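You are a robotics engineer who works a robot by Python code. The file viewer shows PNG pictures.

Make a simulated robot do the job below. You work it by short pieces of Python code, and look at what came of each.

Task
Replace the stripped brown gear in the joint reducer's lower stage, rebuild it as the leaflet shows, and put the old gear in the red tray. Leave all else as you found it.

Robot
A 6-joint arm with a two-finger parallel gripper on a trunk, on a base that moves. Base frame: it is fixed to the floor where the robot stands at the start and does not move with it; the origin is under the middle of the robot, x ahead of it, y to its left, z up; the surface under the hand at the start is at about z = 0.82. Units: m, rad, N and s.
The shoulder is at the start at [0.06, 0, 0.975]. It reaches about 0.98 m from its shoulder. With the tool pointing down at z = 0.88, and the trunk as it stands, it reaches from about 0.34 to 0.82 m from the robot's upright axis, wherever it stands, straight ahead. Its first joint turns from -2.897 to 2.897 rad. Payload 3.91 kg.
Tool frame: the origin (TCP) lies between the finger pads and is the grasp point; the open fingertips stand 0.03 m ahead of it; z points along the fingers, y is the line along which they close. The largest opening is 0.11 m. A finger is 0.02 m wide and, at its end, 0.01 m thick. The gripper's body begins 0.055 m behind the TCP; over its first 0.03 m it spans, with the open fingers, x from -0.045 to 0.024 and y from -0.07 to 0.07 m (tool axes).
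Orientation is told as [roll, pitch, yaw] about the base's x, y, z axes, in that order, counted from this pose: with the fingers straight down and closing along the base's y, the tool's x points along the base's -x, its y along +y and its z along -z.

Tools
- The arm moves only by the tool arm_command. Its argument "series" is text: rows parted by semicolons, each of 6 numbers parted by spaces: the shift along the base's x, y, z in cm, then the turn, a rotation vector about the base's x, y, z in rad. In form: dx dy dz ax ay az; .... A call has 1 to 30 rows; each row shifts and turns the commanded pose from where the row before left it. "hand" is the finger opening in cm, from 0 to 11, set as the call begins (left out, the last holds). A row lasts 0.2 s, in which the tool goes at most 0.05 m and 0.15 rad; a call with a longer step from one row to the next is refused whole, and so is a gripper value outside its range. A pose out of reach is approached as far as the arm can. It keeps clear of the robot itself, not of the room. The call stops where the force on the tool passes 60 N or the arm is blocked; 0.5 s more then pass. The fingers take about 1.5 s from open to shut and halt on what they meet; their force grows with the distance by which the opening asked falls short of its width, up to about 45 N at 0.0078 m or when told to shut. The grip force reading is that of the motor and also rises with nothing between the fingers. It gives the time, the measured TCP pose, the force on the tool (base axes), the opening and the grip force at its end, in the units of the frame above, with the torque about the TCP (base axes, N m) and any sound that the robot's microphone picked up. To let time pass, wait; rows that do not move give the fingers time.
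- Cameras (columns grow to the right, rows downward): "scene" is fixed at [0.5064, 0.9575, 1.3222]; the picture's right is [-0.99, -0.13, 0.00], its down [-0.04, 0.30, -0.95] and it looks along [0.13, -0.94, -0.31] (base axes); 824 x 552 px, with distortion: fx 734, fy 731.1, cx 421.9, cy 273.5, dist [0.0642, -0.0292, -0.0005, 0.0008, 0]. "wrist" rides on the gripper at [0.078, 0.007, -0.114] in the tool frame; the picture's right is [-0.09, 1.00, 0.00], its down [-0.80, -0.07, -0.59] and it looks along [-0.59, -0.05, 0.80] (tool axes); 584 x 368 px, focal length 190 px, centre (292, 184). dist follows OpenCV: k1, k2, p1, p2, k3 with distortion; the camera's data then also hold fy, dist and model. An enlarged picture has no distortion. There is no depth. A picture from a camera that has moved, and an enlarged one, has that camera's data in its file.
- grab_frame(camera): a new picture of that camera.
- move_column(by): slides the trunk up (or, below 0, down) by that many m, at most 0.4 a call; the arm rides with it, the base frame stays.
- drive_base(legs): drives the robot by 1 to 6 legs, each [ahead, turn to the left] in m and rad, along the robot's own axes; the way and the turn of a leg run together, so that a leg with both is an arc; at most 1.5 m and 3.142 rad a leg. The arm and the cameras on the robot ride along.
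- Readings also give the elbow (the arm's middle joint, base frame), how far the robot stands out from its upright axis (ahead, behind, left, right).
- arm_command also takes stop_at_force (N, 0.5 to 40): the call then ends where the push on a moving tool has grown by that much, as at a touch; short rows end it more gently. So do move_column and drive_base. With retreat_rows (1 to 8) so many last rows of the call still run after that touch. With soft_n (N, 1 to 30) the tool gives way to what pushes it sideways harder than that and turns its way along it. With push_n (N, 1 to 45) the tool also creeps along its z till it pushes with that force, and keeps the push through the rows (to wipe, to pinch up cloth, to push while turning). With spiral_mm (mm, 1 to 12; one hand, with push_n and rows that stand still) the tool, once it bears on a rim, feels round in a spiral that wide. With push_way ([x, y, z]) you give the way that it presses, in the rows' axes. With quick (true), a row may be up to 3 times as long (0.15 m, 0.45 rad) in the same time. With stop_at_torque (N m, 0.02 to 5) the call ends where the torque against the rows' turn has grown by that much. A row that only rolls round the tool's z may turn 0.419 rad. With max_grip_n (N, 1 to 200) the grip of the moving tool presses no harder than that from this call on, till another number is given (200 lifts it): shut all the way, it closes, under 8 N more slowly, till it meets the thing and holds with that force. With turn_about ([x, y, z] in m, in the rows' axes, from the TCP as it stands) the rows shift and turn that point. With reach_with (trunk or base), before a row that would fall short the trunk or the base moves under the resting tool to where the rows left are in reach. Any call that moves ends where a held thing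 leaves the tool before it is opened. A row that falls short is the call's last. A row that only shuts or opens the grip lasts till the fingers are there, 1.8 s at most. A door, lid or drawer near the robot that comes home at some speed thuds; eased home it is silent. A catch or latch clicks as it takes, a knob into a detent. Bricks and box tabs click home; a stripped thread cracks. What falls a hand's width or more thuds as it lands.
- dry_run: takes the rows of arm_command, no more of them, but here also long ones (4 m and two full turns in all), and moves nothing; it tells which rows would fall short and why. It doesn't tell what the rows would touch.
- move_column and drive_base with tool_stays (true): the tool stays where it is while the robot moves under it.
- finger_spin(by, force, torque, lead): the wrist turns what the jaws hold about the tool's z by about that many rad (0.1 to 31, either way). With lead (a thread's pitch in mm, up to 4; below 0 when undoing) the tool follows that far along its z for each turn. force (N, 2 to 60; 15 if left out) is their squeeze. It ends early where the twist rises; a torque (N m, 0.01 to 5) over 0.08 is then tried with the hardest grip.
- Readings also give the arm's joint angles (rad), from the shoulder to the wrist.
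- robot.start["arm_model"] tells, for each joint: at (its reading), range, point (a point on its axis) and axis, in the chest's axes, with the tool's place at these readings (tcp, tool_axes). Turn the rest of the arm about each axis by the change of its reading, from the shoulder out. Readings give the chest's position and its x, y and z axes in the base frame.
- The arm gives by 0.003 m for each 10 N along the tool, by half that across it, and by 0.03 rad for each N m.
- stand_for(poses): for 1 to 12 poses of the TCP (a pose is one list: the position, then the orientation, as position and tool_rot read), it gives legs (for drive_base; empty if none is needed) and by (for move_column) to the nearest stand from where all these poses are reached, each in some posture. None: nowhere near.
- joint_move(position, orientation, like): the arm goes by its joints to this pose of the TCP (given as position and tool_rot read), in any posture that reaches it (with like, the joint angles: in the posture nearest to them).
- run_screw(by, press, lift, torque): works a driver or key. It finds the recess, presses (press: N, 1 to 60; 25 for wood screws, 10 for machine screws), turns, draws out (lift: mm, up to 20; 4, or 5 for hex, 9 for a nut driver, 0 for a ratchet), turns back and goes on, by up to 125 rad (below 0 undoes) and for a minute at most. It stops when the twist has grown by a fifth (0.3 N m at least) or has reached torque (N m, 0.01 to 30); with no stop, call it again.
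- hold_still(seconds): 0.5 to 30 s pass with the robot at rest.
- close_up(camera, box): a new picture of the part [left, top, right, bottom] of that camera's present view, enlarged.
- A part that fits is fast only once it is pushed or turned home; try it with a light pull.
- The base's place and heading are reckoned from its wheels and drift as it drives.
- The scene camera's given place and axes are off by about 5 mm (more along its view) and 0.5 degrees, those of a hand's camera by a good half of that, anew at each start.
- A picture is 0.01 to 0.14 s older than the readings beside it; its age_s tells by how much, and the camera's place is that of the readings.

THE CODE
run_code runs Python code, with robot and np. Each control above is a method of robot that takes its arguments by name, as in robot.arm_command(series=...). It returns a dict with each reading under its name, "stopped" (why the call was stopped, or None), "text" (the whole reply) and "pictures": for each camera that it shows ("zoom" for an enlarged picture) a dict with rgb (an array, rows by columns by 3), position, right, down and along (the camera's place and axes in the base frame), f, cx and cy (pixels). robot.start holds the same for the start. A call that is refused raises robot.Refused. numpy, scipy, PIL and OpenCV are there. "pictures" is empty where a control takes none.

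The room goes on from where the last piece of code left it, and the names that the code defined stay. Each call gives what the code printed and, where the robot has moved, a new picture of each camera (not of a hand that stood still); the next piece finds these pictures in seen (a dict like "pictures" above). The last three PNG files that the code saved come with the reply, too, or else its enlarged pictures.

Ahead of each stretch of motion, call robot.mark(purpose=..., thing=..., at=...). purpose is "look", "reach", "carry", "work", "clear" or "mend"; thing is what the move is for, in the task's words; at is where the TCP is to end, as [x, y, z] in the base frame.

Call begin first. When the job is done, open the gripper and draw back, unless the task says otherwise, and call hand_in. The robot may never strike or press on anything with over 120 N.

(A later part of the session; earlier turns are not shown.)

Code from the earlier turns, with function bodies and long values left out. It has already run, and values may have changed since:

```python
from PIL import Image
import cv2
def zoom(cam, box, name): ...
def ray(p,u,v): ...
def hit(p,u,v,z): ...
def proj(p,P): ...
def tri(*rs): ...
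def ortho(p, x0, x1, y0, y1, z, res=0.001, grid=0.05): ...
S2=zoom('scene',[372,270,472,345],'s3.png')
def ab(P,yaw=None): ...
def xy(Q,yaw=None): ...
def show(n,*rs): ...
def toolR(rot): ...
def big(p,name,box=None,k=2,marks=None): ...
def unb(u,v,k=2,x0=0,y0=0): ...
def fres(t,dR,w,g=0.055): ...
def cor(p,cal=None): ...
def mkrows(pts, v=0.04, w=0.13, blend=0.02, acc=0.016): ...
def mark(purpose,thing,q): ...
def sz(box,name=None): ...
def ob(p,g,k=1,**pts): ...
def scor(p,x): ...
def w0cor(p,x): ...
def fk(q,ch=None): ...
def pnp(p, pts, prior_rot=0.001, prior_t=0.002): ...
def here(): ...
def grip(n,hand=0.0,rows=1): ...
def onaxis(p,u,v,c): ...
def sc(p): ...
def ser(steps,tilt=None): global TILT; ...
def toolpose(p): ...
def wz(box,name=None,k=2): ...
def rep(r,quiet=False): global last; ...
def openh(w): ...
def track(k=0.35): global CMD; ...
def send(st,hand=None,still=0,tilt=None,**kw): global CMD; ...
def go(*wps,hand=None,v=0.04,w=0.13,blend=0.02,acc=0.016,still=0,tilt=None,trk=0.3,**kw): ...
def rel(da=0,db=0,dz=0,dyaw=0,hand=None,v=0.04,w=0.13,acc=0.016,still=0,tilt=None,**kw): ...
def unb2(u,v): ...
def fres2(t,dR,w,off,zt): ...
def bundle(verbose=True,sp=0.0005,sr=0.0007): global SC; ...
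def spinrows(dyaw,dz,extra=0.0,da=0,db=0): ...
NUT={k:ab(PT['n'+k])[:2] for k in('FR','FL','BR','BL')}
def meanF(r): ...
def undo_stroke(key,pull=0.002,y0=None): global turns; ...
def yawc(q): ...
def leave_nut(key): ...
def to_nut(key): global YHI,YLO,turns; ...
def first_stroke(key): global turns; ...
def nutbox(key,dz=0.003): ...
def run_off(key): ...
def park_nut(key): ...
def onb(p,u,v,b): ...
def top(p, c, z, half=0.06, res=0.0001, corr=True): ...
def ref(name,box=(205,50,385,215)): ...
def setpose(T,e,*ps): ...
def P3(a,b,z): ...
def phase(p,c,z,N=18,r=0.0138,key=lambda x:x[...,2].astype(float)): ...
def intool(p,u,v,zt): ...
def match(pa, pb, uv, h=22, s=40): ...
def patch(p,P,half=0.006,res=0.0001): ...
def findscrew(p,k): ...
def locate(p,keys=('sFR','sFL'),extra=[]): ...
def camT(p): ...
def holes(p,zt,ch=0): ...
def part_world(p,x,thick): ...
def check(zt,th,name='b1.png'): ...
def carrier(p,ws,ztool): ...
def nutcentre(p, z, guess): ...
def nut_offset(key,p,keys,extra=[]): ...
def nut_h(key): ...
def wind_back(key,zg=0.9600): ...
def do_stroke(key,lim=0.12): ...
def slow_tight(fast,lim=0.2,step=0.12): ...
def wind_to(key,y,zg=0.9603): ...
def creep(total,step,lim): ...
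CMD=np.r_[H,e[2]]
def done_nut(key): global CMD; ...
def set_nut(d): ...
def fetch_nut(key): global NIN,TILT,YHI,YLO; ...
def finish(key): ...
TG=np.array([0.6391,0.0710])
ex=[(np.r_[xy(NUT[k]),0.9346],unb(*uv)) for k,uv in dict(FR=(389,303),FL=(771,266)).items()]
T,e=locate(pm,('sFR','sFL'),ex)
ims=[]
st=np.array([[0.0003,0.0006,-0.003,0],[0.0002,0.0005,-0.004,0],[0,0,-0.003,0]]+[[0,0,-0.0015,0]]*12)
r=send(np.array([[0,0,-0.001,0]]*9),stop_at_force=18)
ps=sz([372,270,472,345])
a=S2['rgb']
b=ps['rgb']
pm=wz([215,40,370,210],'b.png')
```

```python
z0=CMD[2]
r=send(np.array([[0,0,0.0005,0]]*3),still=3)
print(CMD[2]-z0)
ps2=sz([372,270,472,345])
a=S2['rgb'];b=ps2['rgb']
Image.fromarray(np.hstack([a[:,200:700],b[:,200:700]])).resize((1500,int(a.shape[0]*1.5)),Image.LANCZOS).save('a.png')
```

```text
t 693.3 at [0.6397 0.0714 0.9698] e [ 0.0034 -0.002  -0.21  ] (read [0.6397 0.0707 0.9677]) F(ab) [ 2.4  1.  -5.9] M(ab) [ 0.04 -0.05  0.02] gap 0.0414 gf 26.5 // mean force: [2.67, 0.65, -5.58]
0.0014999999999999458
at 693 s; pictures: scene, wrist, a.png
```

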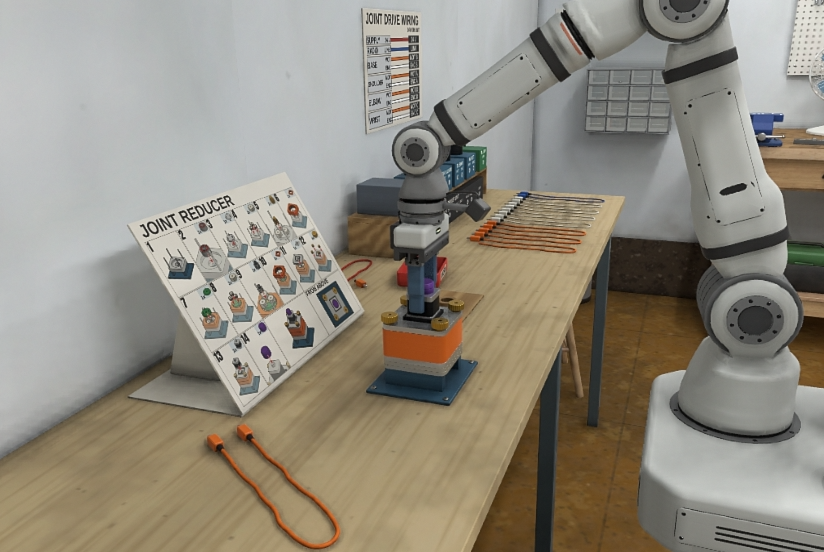

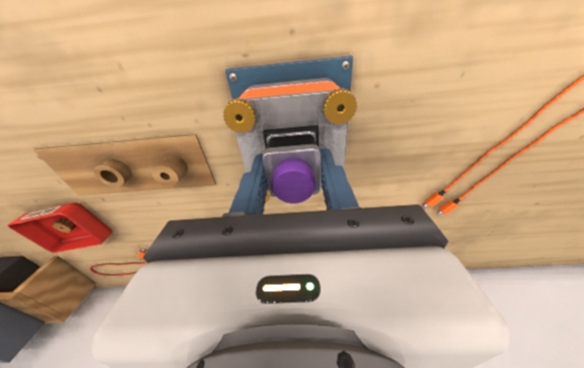

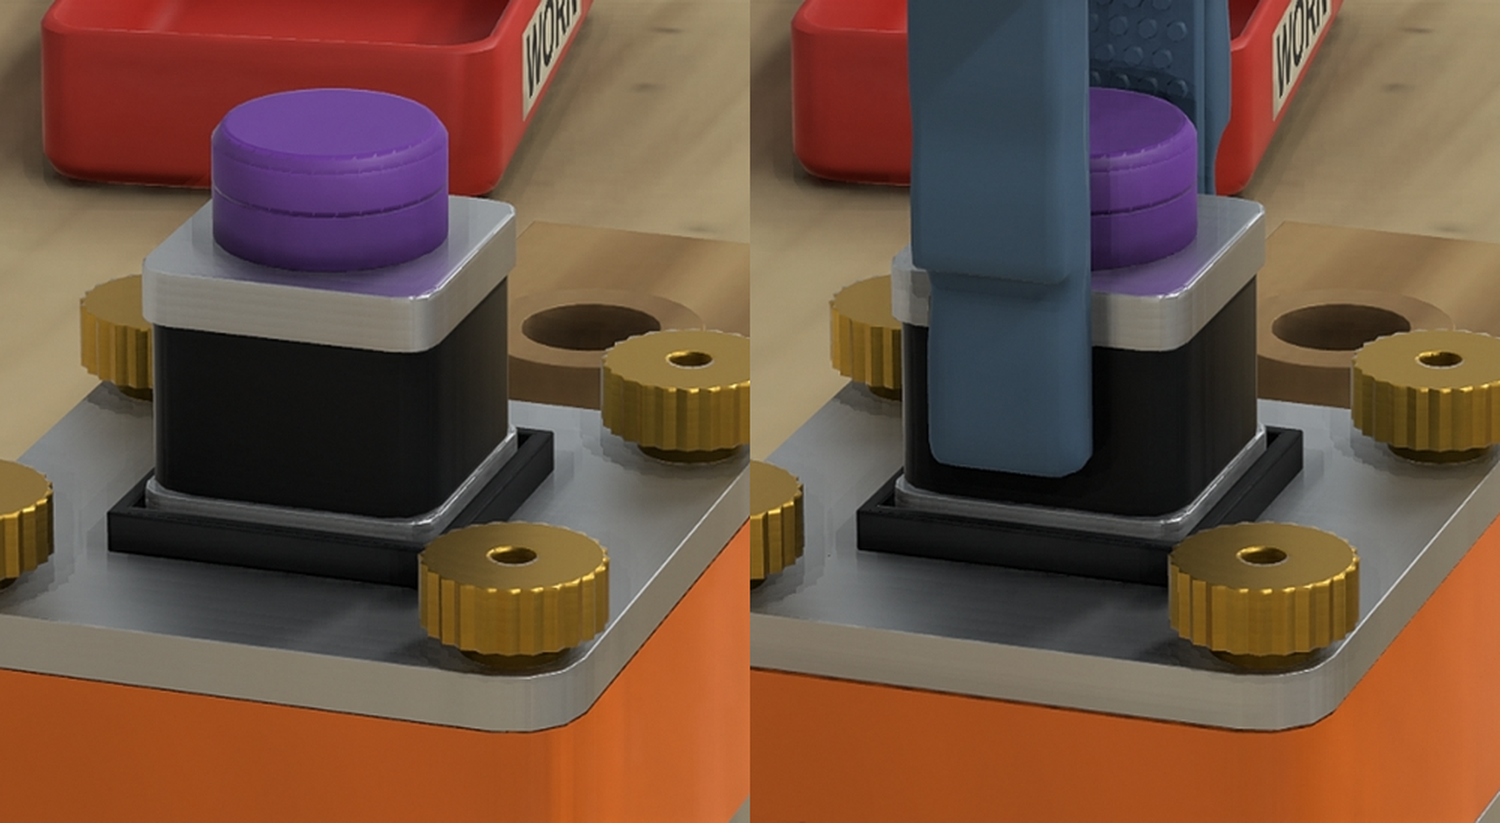

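```python
END=(0.55,0.0710,1.09)
mark('clear','motor',END)
r=send(np.array([[0,0,-0.002,0]]),hand=0.07,still=2)
p0=CMD.copy()
go((p0[0],p0[1],1.05,None),(*END,None),blend=0.04,v=0.04)
ps2=sz([372,270,472,345])
a=S2['rgb'];b=ps2['rgb']
Image.fromarray(np.hstack([a[:,130:760],b[:,130:760]])).resize((1764,int(a.shape[0]*1.4)),Image.LANCZOS).save('a.png')
s0=robot.start['pictures']['scene']['rgb'];s1=robot.grab_frame(camera='scene')['pictures']['scene']['rgb']
Image.fromarray(np.hstack([s0,s1])).save('b.png')
```

```text
t 694.7 at [0.6392 0.0704 0.9668] e [ 0.003  -0.0003 -0.2101] (read [0.6381 0.0711 0.9659]) F(ab) [ 0.  -0.7 -0.2] M(ab) [0.03 0.04 0.  ] gap 0.0694 gf 0.0 // mean force: [0.22, 0.07, -0.07]
t 696.3 at [0.5496 0.0719 1.0907] e [ 0.003  -0.0019 -0.2101] (read [0.5498 0.0698 1.0902]) F(ab) [-0.3  0.   0. ] M(ab) [-0.02  0.04  0.  ] gap 0.0694 gf 0.0
at 696 s; pictures: scene, wrist, a.png, b.png
```

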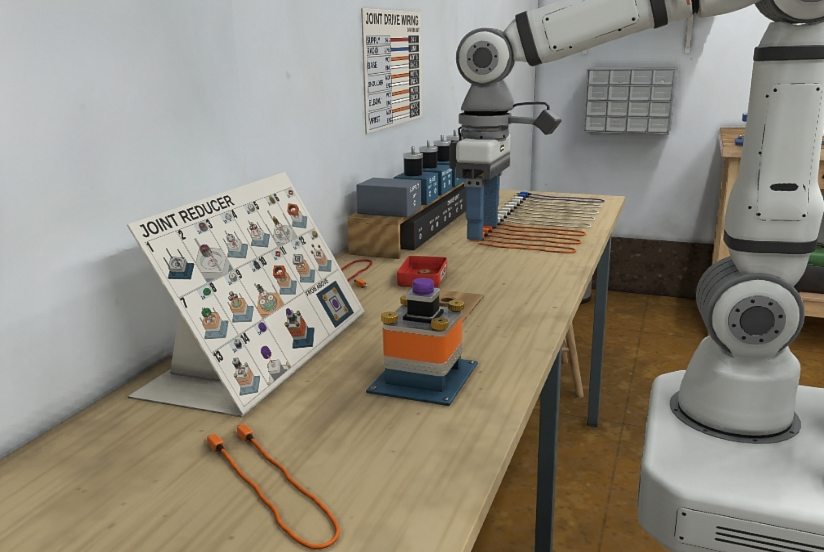

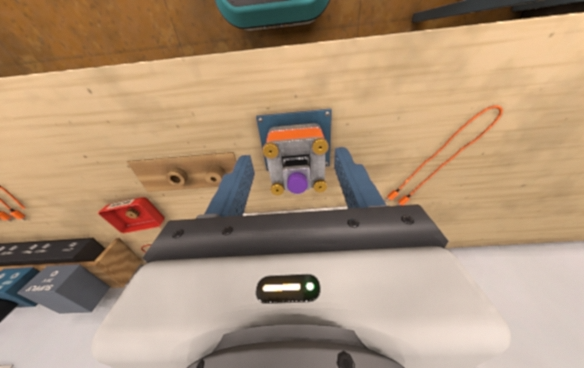

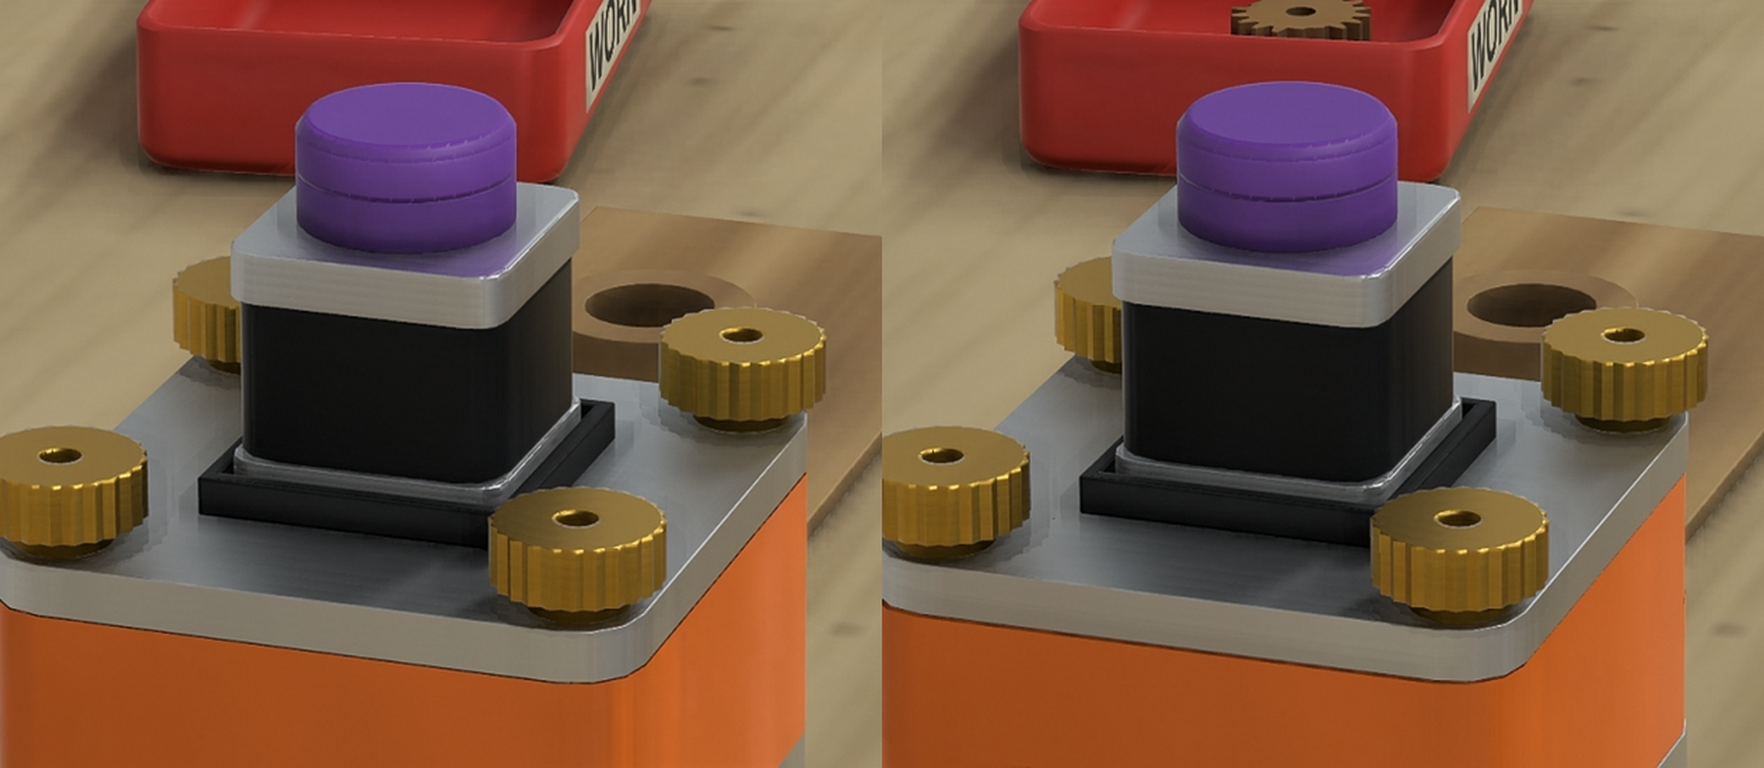

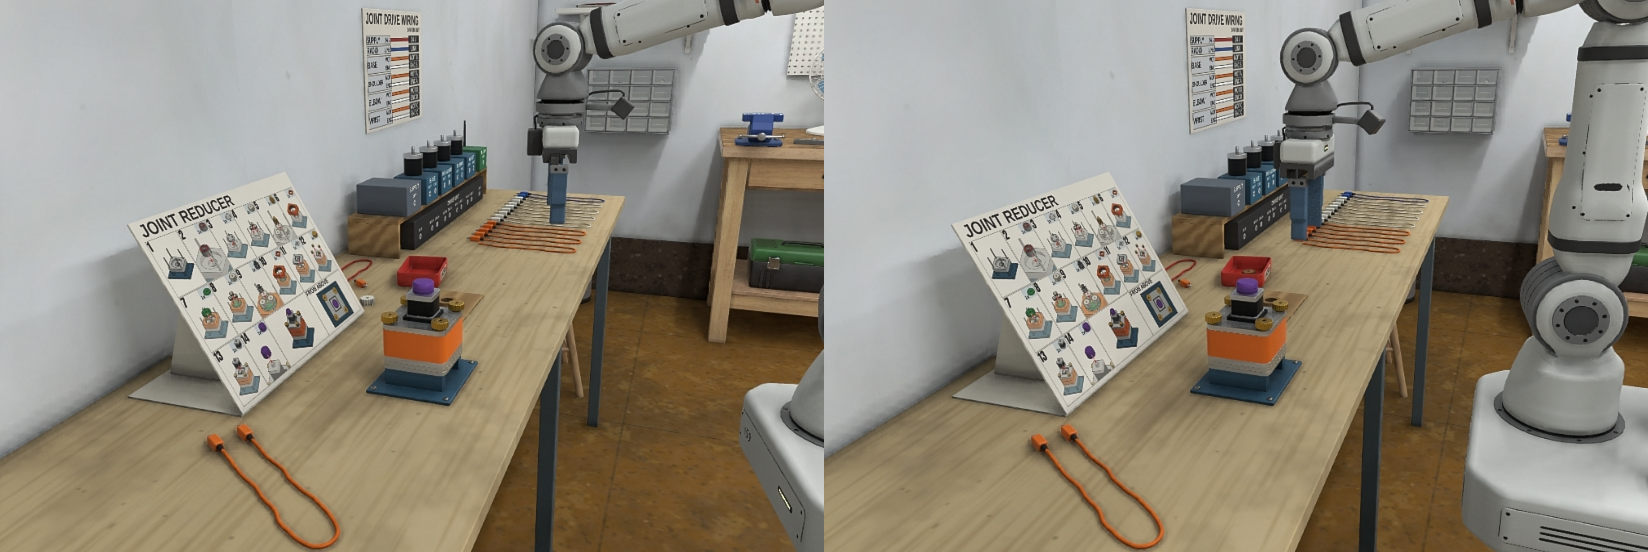

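```python
A=cv2.cvtColor(S2['rgb'],cv2.COLOR_RGB2GRAY).astype(np.float32);B=cv2.cvtColor(ps2['rgb'],cv2.COLOR_RGB2GRAY).astype(np.float32)
def sh(x0,y0,x1,y1):
    x0,x1=[int(x/1.4+130) for x in (x0,x1)];y0,y1=[int(y/1.4) for y in (y0,y1)]
    t=cv2.resize(A[y0:y1,x0:x1],None,fx=4,fy=4,interpolation=cv2.INTER_CUBIC);s=cv2.resize(B[y0-6:y1+6,x0-6:x1+6],None,fx=4,fy=4,interpolation=cv2.INTER_CUBIC)
    m=cv2.matchTemplate(s,t,cv2.TM_CCOEFF_NORMED);j,i=np.unravel_index(m.argmax(),m.shape)
    return ((i-24)/4/5.3,-(j-24)/4/4.9,round(float(m.max()),2))
for n,bx in dict(knob=(305,125,505,215),cap=(240,270,520,335),nutFL=(545,500,610,540),nutFR=(710,318,775,350),nutBL=(28,438,92,472),rim=(190,470,330,535),cover=(500,630,700,700)).items(): print(n,'right/up mm',np.round(sh(*bx),2))
pw=wz([90,185,175,240],'a.png');pz=sz([355,320,490,410],'b.png')
```

```text
knob right/up mm [-0.14  0.15  0.99]
cap right/up mm [-0.09  0.2   1.  ]
nutFL right/up mm [0.   0.   0.98]
nutFR right/up mm [0.   0.   0.98]
nutBL right/up mm [-0.05  0.    0.97]
rim right/up mm [-0.09  0.2   1.  ]
cover right/up mm [-0.24  0.15  0.89]
at 696 s; pictures: a.png, b.png
```

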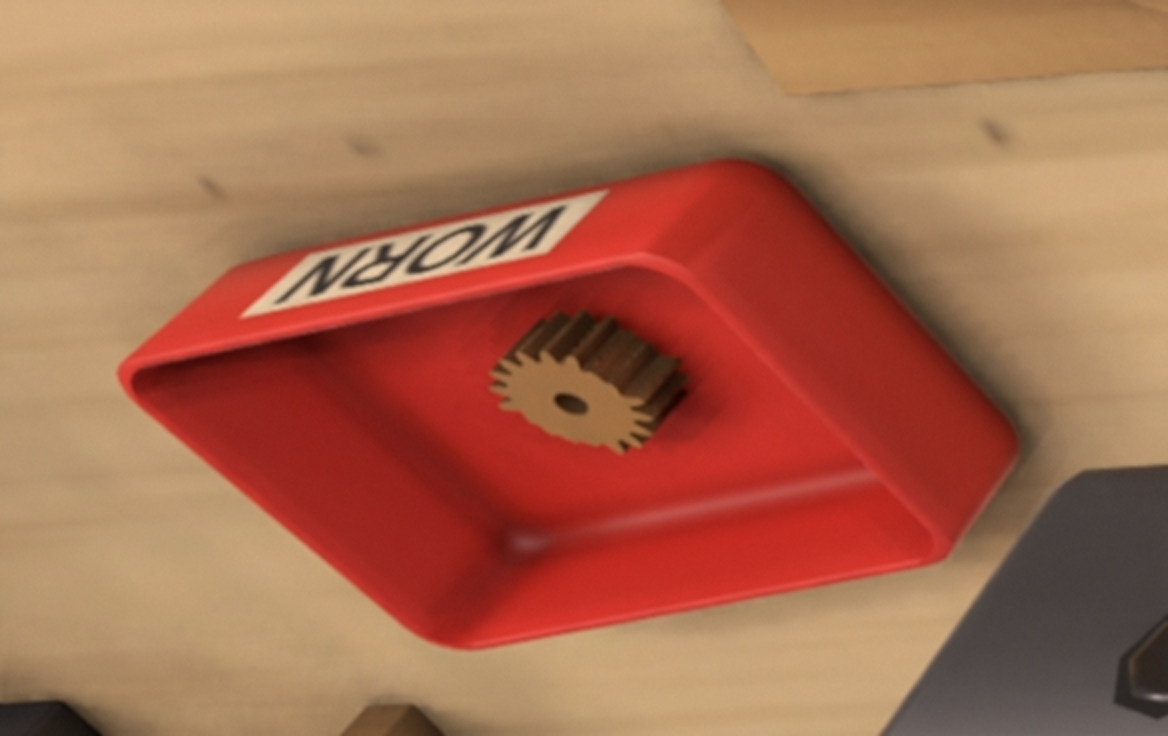

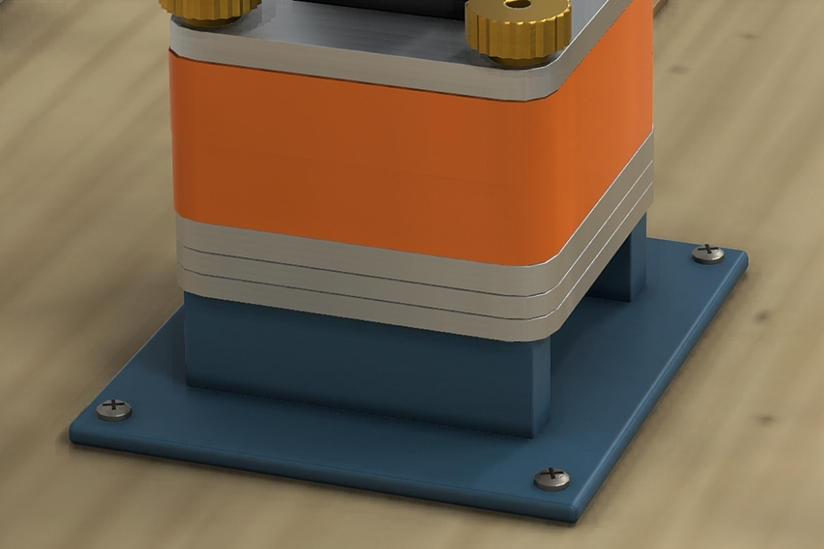

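Request:
hand_in()

```text
Handed in.
```

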